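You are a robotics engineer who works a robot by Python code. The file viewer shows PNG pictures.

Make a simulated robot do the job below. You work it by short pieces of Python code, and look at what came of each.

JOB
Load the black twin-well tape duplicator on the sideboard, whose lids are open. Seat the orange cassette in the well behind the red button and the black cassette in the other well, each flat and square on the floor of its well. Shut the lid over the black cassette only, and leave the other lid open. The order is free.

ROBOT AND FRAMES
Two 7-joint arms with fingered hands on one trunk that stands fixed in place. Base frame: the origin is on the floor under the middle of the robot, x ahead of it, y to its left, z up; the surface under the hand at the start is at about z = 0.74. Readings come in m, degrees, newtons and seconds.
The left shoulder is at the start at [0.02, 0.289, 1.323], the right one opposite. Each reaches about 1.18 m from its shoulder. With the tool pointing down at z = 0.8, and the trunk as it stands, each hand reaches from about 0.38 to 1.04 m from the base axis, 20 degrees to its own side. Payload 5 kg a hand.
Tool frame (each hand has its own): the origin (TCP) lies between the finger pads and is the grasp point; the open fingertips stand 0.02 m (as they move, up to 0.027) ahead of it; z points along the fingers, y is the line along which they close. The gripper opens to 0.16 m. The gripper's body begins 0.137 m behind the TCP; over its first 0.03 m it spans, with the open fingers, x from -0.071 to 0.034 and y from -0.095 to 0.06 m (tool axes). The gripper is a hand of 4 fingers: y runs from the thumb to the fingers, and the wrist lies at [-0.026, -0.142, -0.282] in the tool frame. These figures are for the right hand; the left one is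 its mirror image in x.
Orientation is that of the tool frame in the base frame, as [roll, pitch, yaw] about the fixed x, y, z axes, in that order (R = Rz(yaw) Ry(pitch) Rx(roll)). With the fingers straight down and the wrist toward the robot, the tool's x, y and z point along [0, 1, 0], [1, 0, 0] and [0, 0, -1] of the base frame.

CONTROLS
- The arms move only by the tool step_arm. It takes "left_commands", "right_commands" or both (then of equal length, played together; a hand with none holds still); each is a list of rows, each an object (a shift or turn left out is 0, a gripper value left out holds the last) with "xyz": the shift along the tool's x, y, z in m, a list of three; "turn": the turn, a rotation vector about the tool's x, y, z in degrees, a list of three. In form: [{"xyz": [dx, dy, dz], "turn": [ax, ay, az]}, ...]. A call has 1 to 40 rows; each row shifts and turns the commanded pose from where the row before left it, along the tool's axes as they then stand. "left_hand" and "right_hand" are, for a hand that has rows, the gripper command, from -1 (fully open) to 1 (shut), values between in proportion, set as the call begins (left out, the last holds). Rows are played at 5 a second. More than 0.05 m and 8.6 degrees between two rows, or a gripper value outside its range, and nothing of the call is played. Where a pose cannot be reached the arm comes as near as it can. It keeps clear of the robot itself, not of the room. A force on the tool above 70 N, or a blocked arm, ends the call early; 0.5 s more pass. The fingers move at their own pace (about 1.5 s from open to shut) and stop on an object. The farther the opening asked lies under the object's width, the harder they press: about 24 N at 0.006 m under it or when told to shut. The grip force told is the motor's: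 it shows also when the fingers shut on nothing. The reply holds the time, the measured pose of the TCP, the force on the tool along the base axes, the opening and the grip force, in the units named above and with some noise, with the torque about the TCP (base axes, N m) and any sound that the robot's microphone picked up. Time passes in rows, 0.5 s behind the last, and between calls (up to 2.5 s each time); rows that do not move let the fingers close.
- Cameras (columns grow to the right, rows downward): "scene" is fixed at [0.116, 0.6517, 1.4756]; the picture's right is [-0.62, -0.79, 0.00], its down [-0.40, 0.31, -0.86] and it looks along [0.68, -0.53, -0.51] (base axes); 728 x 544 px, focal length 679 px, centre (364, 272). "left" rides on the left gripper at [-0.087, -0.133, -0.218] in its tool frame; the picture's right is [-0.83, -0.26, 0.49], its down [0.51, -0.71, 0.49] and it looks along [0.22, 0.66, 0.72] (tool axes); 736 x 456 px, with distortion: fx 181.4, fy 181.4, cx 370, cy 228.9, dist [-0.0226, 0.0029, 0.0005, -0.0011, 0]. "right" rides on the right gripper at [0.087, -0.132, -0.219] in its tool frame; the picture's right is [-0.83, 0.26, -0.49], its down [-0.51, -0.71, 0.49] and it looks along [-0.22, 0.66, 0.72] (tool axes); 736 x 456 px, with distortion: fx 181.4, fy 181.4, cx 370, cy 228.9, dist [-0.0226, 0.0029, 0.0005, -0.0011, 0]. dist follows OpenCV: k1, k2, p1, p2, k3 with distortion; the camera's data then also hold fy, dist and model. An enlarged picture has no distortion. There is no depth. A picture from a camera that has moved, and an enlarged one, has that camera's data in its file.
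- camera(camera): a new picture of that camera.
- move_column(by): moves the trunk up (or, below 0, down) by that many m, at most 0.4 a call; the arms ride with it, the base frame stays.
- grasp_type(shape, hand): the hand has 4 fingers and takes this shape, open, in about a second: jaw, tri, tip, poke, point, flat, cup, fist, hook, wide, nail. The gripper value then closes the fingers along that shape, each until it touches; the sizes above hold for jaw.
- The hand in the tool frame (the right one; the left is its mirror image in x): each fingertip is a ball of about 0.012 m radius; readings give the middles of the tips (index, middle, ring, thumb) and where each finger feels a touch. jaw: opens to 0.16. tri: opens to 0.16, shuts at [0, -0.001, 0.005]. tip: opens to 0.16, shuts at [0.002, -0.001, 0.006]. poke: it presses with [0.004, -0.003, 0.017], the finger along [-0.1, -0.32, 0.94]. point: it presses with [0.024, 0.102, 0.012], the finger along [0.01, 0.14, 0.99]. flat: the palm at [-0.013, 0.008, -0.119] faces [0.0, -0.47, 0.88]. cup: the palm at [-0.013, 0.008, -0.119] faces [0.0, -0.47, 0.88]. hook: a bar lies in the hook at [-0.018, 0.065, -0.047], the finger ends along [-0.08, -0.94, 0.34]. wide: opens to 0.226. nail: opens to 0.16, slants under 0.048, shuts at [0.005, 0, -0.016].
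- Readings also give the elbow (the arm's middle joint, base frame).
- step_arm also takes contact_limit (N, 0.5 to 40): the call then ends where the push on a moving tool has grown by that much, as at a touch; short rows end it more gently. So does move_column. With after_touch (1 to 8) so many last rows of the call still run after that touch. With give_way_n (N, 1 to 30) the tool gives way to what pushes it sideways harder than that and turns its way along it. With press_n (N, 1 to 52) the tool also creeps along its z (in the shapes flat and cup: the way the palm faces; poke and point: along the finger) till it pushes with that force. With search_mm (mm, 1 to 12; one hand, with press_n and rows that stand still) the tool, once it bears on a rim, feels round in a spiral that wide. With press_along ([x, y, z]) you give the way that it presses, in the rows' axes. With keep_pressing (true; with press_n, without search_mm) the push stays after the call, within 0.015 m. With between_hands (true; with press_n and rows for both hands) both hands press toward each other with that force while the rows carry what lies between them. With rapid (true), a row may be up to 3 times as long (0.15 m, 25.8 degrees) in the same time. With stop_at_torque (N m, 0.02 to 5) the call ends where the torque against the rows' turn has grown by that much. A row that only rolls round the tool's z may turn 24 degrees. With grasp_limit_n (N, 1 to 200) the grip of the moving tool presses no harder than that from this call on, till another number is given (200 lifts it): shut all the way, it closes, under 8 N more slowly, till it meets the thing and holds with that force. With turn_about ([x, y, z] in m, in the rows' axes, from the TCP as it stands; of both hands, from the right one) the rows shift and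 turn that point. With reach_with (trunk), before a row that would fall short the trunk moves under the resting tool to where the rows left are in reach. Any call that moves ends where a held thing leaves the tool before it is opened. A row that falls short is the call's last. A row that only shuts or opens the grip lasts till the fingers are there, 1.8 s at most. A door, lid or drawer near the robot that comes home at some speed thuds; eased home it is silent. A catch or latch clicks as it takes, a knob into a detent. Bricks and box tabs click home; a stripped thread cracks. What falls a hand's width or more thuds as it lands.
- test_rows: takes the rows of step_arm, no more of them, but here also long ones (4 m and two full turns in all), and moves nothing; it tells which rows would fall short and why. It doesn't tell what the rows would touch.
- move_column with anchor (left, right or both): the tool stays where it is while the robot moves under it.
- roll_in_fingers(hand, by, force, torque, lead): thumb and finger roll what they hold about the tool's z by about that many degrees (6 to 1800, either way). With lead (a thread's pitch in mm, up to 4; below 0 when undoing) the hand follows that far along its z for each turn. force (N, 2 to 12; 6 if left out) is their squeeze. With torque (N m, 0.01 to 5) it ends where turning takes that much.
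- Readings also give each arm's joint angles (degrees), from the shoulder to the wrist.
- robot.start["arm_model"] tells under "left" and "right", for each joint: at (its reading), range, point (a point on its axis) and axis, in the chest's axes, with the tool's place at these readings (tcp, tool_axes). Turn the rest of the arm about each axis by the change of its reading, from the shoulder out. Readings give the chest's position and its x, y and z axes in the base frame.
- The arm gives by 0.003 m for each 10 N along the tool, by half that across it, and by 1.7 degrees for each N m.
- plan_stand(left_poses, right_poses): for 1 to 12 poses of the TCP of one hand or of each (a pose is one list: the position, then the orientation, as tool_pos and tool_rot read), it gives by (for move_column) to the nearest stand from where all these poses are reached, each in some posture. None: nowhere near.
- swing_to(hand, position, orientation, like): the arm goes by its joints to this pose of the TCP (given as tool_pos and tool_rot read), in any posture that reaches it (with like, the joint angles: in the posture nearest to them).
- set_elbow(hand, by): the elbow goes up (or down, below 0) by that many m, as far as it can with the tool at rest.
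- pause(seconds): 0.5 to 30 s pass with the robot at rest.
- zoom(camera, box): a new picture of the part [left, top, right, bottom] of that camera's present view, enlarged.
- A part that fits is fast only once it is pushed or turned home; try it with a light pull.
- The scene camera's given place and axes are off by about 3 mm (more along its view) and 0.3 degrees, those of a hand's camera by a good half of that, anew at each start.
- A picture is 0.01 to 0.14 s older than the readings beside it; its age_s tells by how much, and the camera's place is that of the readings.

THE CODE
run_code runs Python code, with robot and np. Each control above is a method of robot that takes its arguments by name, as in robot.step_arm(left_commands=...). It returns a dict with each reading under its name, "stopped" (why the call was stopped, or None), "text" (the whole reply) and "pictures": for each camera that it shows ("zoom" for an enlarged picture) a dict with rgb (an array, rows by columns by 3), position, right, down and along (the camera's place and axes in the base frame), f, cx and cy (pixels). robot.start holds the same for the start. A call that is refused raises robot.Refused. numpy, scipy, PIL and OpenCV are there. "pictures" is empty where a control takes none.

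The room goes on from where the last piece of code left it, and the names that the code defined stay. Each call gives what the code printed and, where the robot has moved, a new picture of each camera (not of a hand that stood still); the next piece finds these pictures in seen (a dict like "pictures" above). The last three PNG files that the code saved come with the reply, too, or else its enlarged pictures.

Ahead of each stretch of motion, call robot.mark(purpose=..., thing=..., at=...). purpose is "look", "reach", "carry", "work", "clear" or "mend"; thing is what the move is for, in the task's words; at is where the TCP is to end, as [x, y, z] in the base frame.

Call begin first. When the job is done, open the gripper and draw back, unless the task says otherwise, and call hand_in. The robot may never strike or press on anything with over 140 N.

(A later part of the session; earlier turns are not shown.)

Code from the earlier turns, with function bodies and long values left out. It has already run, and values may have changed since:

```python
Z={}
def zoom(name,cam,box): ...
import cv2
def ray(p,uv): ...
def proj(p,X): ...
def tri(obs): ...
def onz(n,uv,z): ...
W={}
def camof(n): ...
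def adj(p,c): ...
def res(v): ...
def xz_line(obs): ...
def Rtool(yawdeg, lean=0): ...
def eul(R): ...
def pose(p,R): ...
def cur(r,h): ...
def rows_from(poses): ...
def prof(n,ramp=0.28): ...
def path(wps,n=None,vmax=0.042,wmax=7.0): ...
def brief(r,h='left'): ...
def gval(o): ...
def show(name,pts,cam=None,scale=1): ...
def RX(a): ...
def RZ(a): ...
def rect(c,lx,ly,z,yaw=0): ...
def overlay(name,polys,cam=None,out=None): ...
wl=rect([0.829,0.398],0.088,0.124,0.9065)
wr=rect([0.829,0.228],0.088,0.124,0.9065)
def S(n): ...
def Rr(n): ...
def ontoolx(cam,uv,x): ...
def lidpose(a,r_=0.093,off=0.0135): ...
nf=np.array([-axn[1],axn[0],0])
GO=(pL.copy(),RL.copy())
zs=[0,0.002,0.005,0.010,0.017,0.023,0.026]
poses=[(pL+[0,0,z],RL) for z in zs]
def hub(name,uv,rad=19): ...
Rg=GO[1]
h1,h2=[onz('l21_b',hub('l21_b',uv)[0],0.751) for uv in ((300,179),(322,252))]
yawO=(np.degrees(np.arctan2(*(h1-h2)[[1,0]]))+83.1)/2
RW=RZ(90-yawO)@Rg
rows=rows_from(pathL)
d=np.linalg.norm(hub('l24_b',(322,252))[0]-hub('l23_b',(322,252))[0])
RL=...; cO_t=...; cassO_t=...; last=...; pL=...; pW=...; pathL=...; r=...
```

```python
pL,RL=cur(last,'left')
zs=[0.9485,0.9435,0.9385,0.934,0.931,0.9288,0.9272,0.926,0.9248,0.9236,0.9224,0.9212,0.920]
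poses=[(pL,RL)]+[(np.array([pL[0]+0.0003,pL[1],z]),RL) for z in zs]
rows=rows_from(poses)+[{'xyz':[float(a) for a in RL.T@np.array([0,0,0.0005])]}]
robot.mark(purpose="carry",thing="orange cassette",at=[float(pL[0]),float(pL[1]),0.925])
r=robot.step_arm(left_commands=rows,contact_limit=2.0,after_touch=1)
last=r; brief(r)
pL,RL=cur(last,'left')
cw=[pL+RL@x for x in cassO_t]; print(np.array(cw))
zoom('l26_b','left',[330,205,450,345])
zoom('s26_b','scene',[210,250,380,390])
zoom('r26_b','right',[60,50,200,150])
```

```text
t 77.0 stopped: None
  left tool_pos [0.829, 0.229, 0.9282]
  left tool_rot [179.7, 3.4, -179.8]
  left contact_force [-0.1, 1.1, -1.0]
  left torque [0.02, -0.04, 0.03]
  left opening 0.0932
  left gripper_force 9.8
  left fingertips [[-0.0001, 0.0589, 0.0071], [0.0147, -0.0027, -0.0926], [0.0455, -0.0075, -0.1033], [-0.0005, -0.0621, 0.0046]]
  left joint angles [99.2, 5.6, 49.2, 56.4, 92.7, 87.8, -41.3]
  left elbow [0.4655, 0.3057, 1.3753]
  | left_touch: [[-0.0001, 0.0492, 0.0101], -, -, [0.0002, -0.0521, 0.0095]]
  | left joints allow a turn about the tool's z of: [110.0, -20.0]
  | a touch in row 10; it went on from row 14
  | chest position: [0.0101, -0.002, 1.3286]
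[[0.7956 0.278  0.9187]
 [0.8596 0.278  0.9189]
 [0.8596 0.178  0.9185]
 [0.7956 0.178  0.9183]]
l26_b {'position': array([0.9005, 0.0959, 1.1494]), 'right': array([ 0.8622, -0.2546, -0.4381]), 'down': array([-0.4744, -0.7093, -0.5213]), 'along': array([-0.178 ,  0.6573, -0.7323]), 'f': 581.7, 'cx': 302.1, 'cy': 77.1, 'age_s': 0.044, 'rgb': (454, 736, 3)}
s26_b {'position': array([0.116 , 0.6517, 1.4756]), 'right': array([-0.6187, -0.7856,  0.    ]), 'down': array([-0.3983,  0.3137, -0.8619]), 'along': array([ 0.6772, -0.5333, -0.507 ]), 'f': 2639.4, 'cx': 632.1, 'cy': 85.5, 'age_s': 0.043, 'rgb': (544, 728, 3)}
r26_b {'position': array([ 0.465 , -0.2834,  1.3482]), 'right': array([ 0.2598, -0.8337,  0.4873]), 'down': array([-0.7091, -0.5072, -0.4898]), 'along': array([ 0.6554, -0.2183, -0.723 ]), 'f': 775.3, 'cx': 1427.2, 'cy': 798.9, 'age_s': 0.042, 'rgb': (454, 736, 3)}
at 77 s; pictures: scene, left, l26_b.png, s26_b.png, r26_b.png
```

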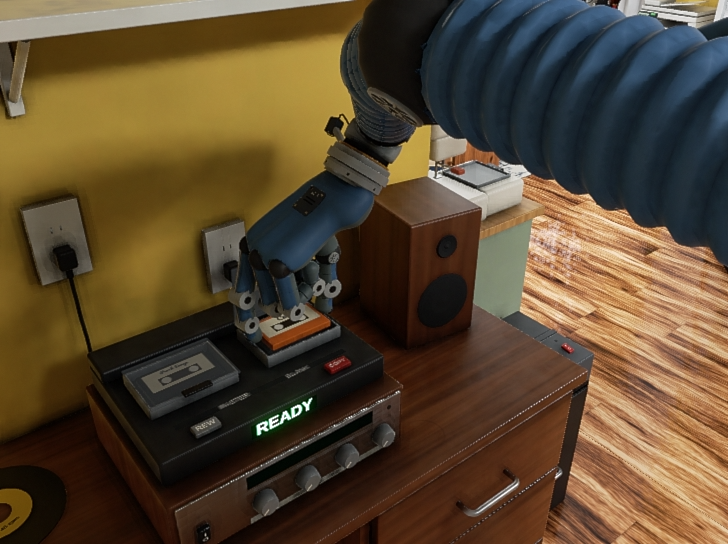

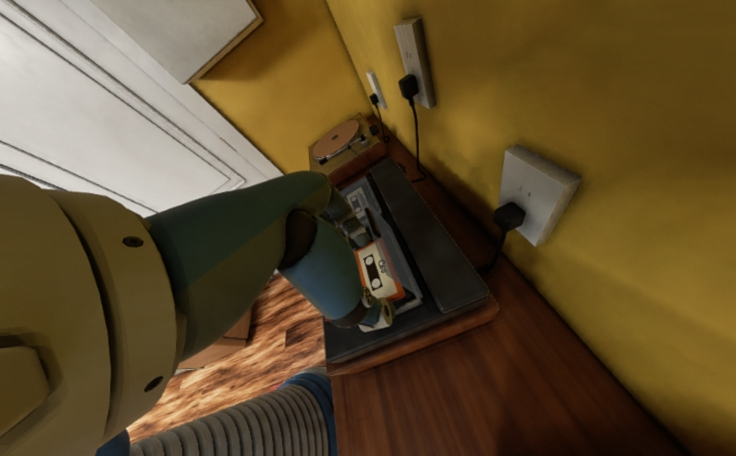

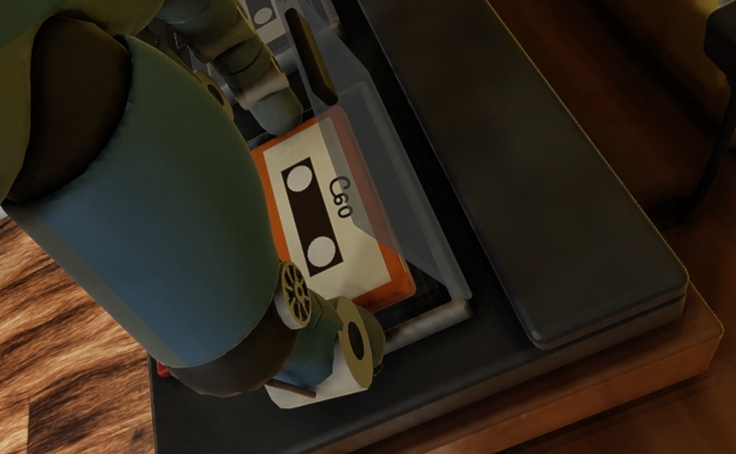

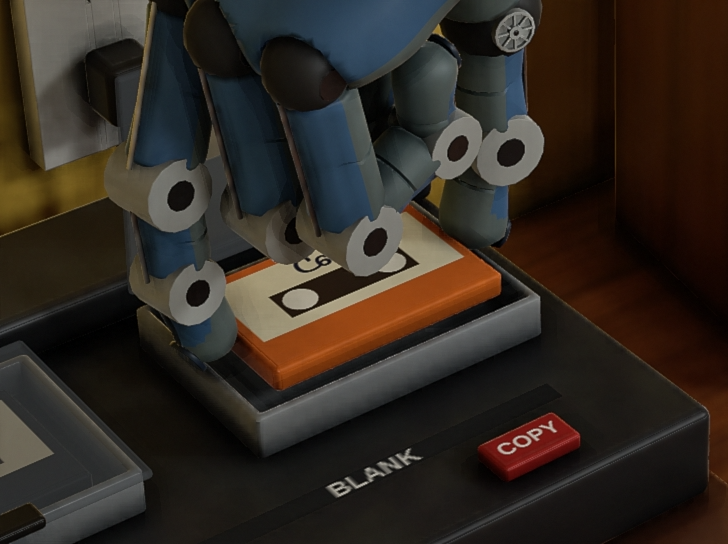

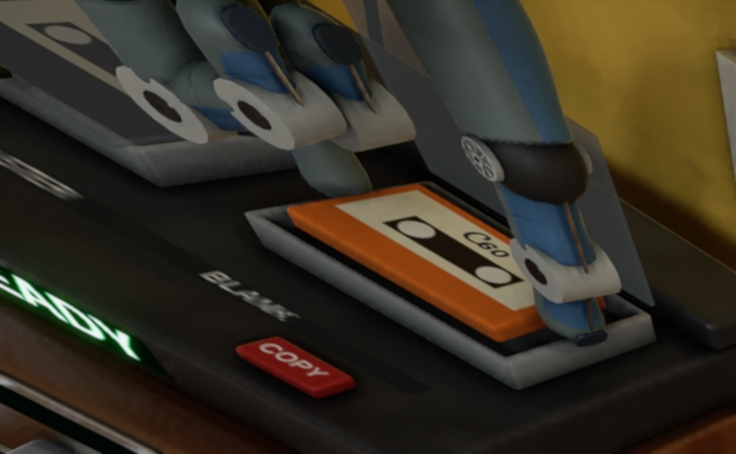

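```python
pL,RL=cur(last,'left')
robot.mark(purpose="clear",thing="orange cassette",at=[float(a) for a in pL])
r=robot.step_arm(left_commands=[{}]*2,left_hand=gval(0.108))
last=r; brief(r)
zoom('l27_b','left',[330,205,450,345])
zoom('s27_b','scene',[210,250,380,390])
zoom('r27_b','right',[60,50,200,150])
```

```text
t 78.5 stopped: None
  left tool_pos [0.8291, 0.2289, 0.9284]
  left tool_rot [179.7, 3.4, -179.8]
  left contact_force [0.4, 0.0, -0.4]
  left torque [0.0, -0.02, -0.02]
  left opening 0.1087
  left gripper_force 0.1
  left fingertips [[-0.0001, 0.0657, 0.0062], [0.0151, -0.0058, -0.075], [0.0445, -0.0108, -0.0866], [-0.0004, -0.0687, 0.0043]]
  left joint angles [99.2, 5.6, 49.2, 56.4, 92.7, 87.8, -41.4]
  left elbow [0.4655, 0.3057, 1.3753]
  | left joints allow a turn about the tool's z of: [110.0, -20.0]
  | chest position: [0.0101, -0.002, 1.3286]
l27_b {'position': array([0.9005, 0.0959, 1.1497]), 'right': array([ 0.8621, -0.2549, -0.4381]), 'down': array([-0.4745, -0.7095, -0.5209]), 'along': array([-0.178 ,  0.657 , -0.7326]), 'f': 581.7, 'cx': 302.1, 'cy': 77.1, 'age_s': 0.017, 'rgb': (454, 736, 3)}
s27_b {'position': array([0.116 , 0.6517, 1.4756]), 'right': array([-0.6187, -0.7856,  0.    ]), 'down': array([-0.3983,  0.3137, -0.8619]), 'along': array([ 0.6772, -0.5333, -0.507 ]), 'f': 2639.4, 'cx': 632.1, 'cy': 85.5, 'age_s': 0.016, 'rgb': (544, 728, 3)}
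r27_b {'position': array([ 0.465 , -0.2835,  1.3482]), 'right': array([ 0.2598, -0.8338,  0.4872]), 'down': array([-0.7092, -0.507 , -0.4899]), 'along': array([ 0.6554, -0.2182, -0.7231]), 'f': 775.3, 'cx': 1427.2, 'cy': 798.9, 'age_s': 0.048, 'rgb': (454, 736, 3)}
at 79 s; pictures: scene, left, l27_b.png, s27_b.png, r27_b.png
```

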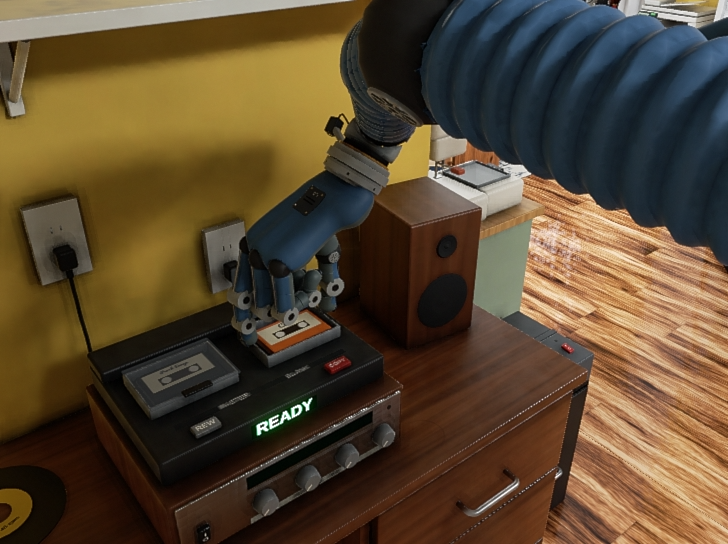

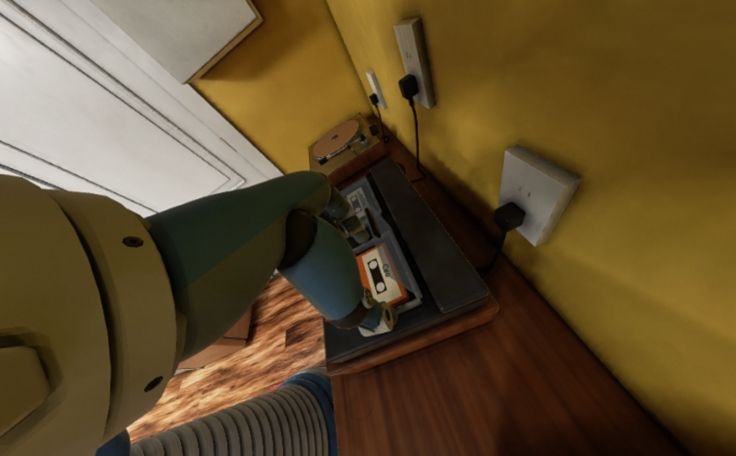

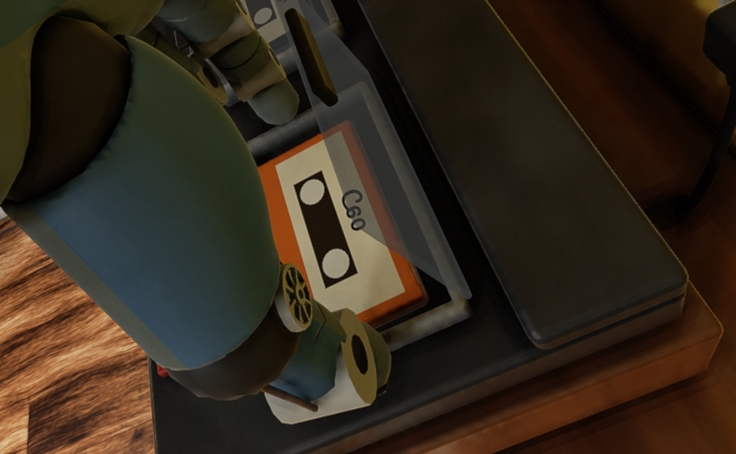

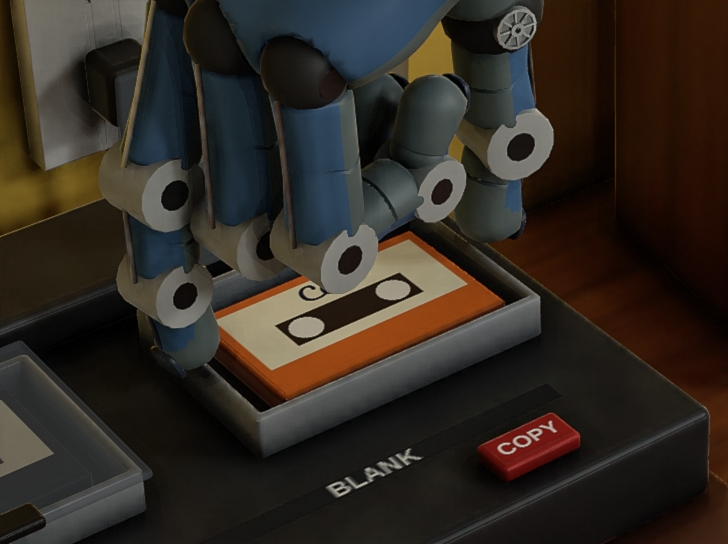

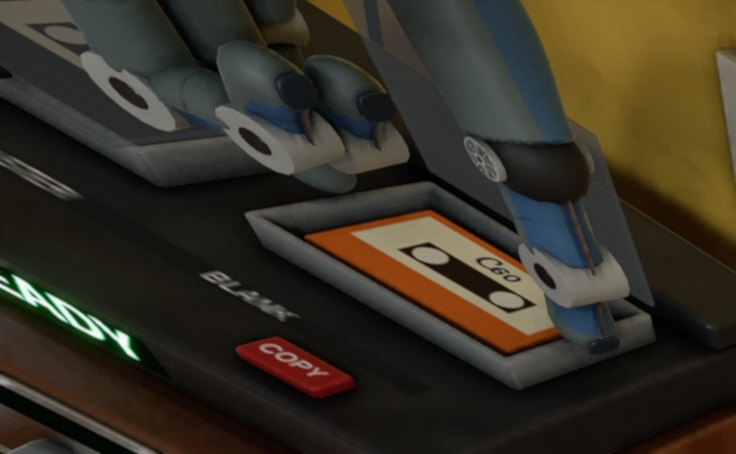

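```python
pL,RL=cur(last,'left')
pE=np.array([0.62,0.22,1.08])
pa=path([(pL,RL),([0.822,0.229,0.965],Rtool(90,5)),([0.75,0.226,1.03],Rtool(78,8)),(pE,Rtool(55,5))],vmax=0.036)
rows=rows_from(pa)
t=robot.test_rows(left_commands=rows); print(t['text'])
if 'every row is in reach' in t['text']:
    robot.mark(purpose="clear",thing="tape duplicator",at=[float(a) for a in pE])
    r=robot.step_arm(left_commands=rows,left_hand=gval(0.145))
    last=r; brief(r)
    zoom('s30','scene',[100,230,380,440])
    pl=seen['left']; p=robot.camera(camera='left')['pictures']['left']
    u=np.array([proj(p,X) for X in wl+wr+[W['Rlid_tr']]]); print(u.min(0),u.max(0))
    zoom('l30','left',[int(max(0,u[:,0].min()-15)),int(max(0,u[:,1].min()-15)),int(u[:,0].max()+15),int(u[:,1].max()+15)])
    zoom('r30','right',[0,20,200,150])
```

```text
every row is in reach
left fingertips at the last pose, as now bent (base frame): [[0.657, 0.275, 1.073], [0.598, 0.23, 1.154], [0.57, 0.243, 1.163], [0.58, 0.166, 1.076]]
t 81.3 stopped: None
  left tool_pos [0.6192, 0.2209, 1.0794]
  left tool_rot [-179.8, 5.2, 144.9]
  left contact_force [0.8, -0.2, 0.4]
  left torque [0.01, 0.03, -0.02]
  left opening 0.1465
  left gripper_force 0.0
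  left fingertips [[0.0004, 0.0846, 0.0062], [0.0156, -0.0064, -0.0729], [0.0445, -0.0108, -0.0866], [-0.0007, -0.0858, 0.0053]]
  left joint angles [127.9, 27.7, 50.4, 119.8, 81.3, 82.1, -38.4]
  left elbow [0.3576, 0.4737, 1.5572]
  | left joints allow a turn about the tool's z of: [90.0, -280.0]
  | chest position: [0.0089, -0.0005, 1.3292]
s30 {'position': array([0.116 , 0.6517, 1.4756]), 'right': array([-0.6187, -0.7856,  0.    ]), 'down': array([-0.3983,  0.3137, -0.8619]), 'along': array([ 0.6772, -0.5333, -0.507 ]), 'f': 1759.6, 'cx': 685.2, 'cy': 108.8, 'age_s': 0.044, 'rgb': (544, 728, 3)}
[367.6726 185.6091] [477.4631 245.0534]
l30 {'position': array([0.5976, 0.0733, 1.3058]), 'right': array([ 0.5665, -0.7157, -0.4085]), 'down': array([-0.7849, -0.3177, -0.532 ]), 'along': array([ 0.251 ,  0.622 , -0.7417]), 'f': 903.2, 'cx': 104.5, 'cy': 297.6, 'age_s': 0.045, 'rgb': (454, 736, 3)}
r30 {'position': array([ 0.4647, -0.284 ,  1.3485]), 'right': array([ 0.2594, -0.8342,  0.4867]), 'down': array([-0.7108, -0.5061, -0.4886]), 'along': array([ 0.6539, -0.2191, -0.7242]), 'f': 598.2, 'cx': 1286.2, 'cy': 720.2, 'age_s': 0.042, 'rgb': (454, 736, 3)}
at 81 s; pictures: scene, left, s30.png, l30.png, r30.png
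```

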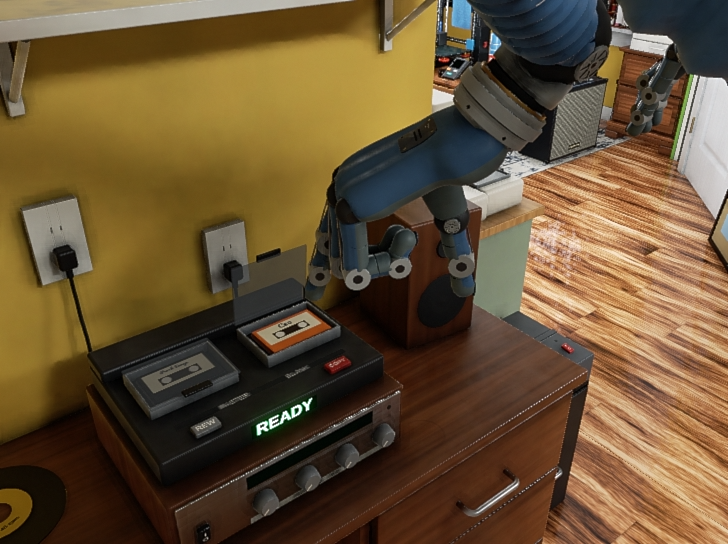

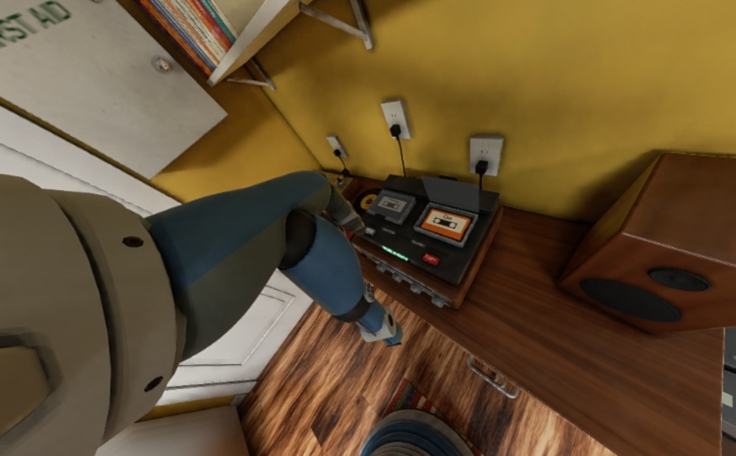

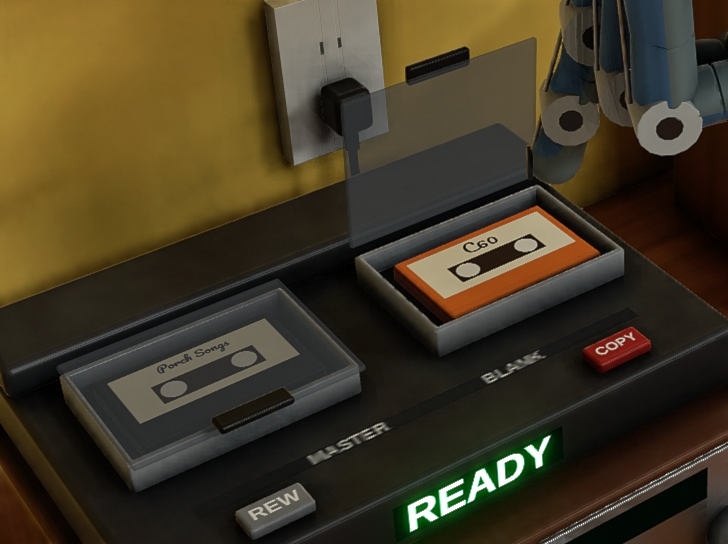

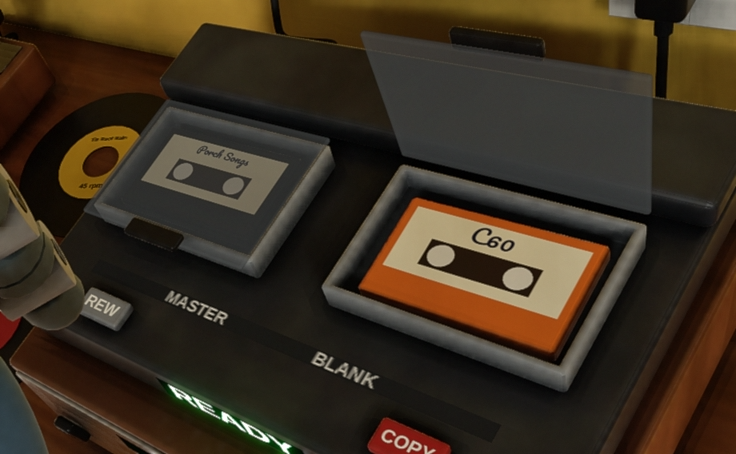

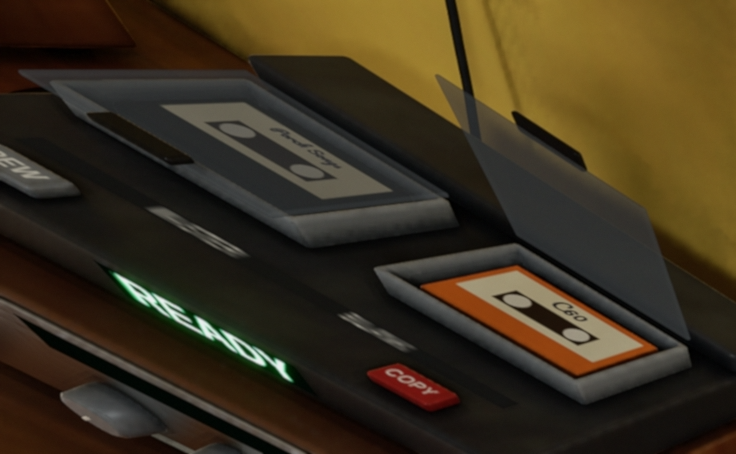

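```python
O={'FL':((443,298),(383,264)),'FR':((574,242),(560,318)),'BR':((536,210),(593,252)),'BL':((407,264),(419,207))}
B={'FL':((140,425),(141,180)),'FR':((300,354),(254,214)),'BR':((266,318),(289,163)),'BL':((107,385),(174,134))}
for nm,D in (('orange',O),('black',B)):
    X={k:tri([(S('s30'),a),('l30',b)])[0] for k,(a,b) in D.items()}
    d=X['FL']+X['BL']-X['FR']-X['BR']
    print(nm,{k:np.round(v,4).tolist() for k,v in X.items()},'heading',round(np.degrees(np.arctan2(d[1],d[0])),1))
print('left lid front right',tri([(S('s30'),(366,367)),('l30',(247,270))]),'back right',tri([(S('s30'),(279,280)),('l30',(330,139))]))
print('right lid top corner',tri([(S('s30'),(536,37)),('l30',(652,76))]),'at start',W['Rlid_tr'])
print(proj(S('s30'),W['Rlid_tr']),proj(S('s30'),W['copy']))
```

```text
orange {'FL': [0.8131, 0.2691, 0.9039], 'FR': [0.8156, 0.1799, 0.902], 'BR': [0.8531, 0.1807, 0.9049], 'BL': [0.852, 0.2686, 0.9048]} heading 91.2
black {'FL': [0.8163, 0.4427, 0.9038], 'FR': [0.8173, 0.3541, 0.9045], 'BR': [0.8567, 0.3539, 0.9047], 'BL': [0.856, 0.4433, 0.904]} heading 90.6
left lid front right (array([0.781 , 0.3345, 0.9082]), [np.float64(0.0), np.float64(0.0)]) back right (array([0.876 , 0.3355, 0.9107]), [np.float64(0.8), np.float64(0.8)])
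right lid top corner (array([0.8691, 0.165 , 1.0087]), [np.float64(0.6), np.float64(0.6)]) at start [0.8669 0.1665 1.0095]
[535.2227  37.0033] [615.734  343.9629]
at 81 s; pictures: none, as the robot has not moved
```

Request:
hand_in()

```text
Handed in.
```

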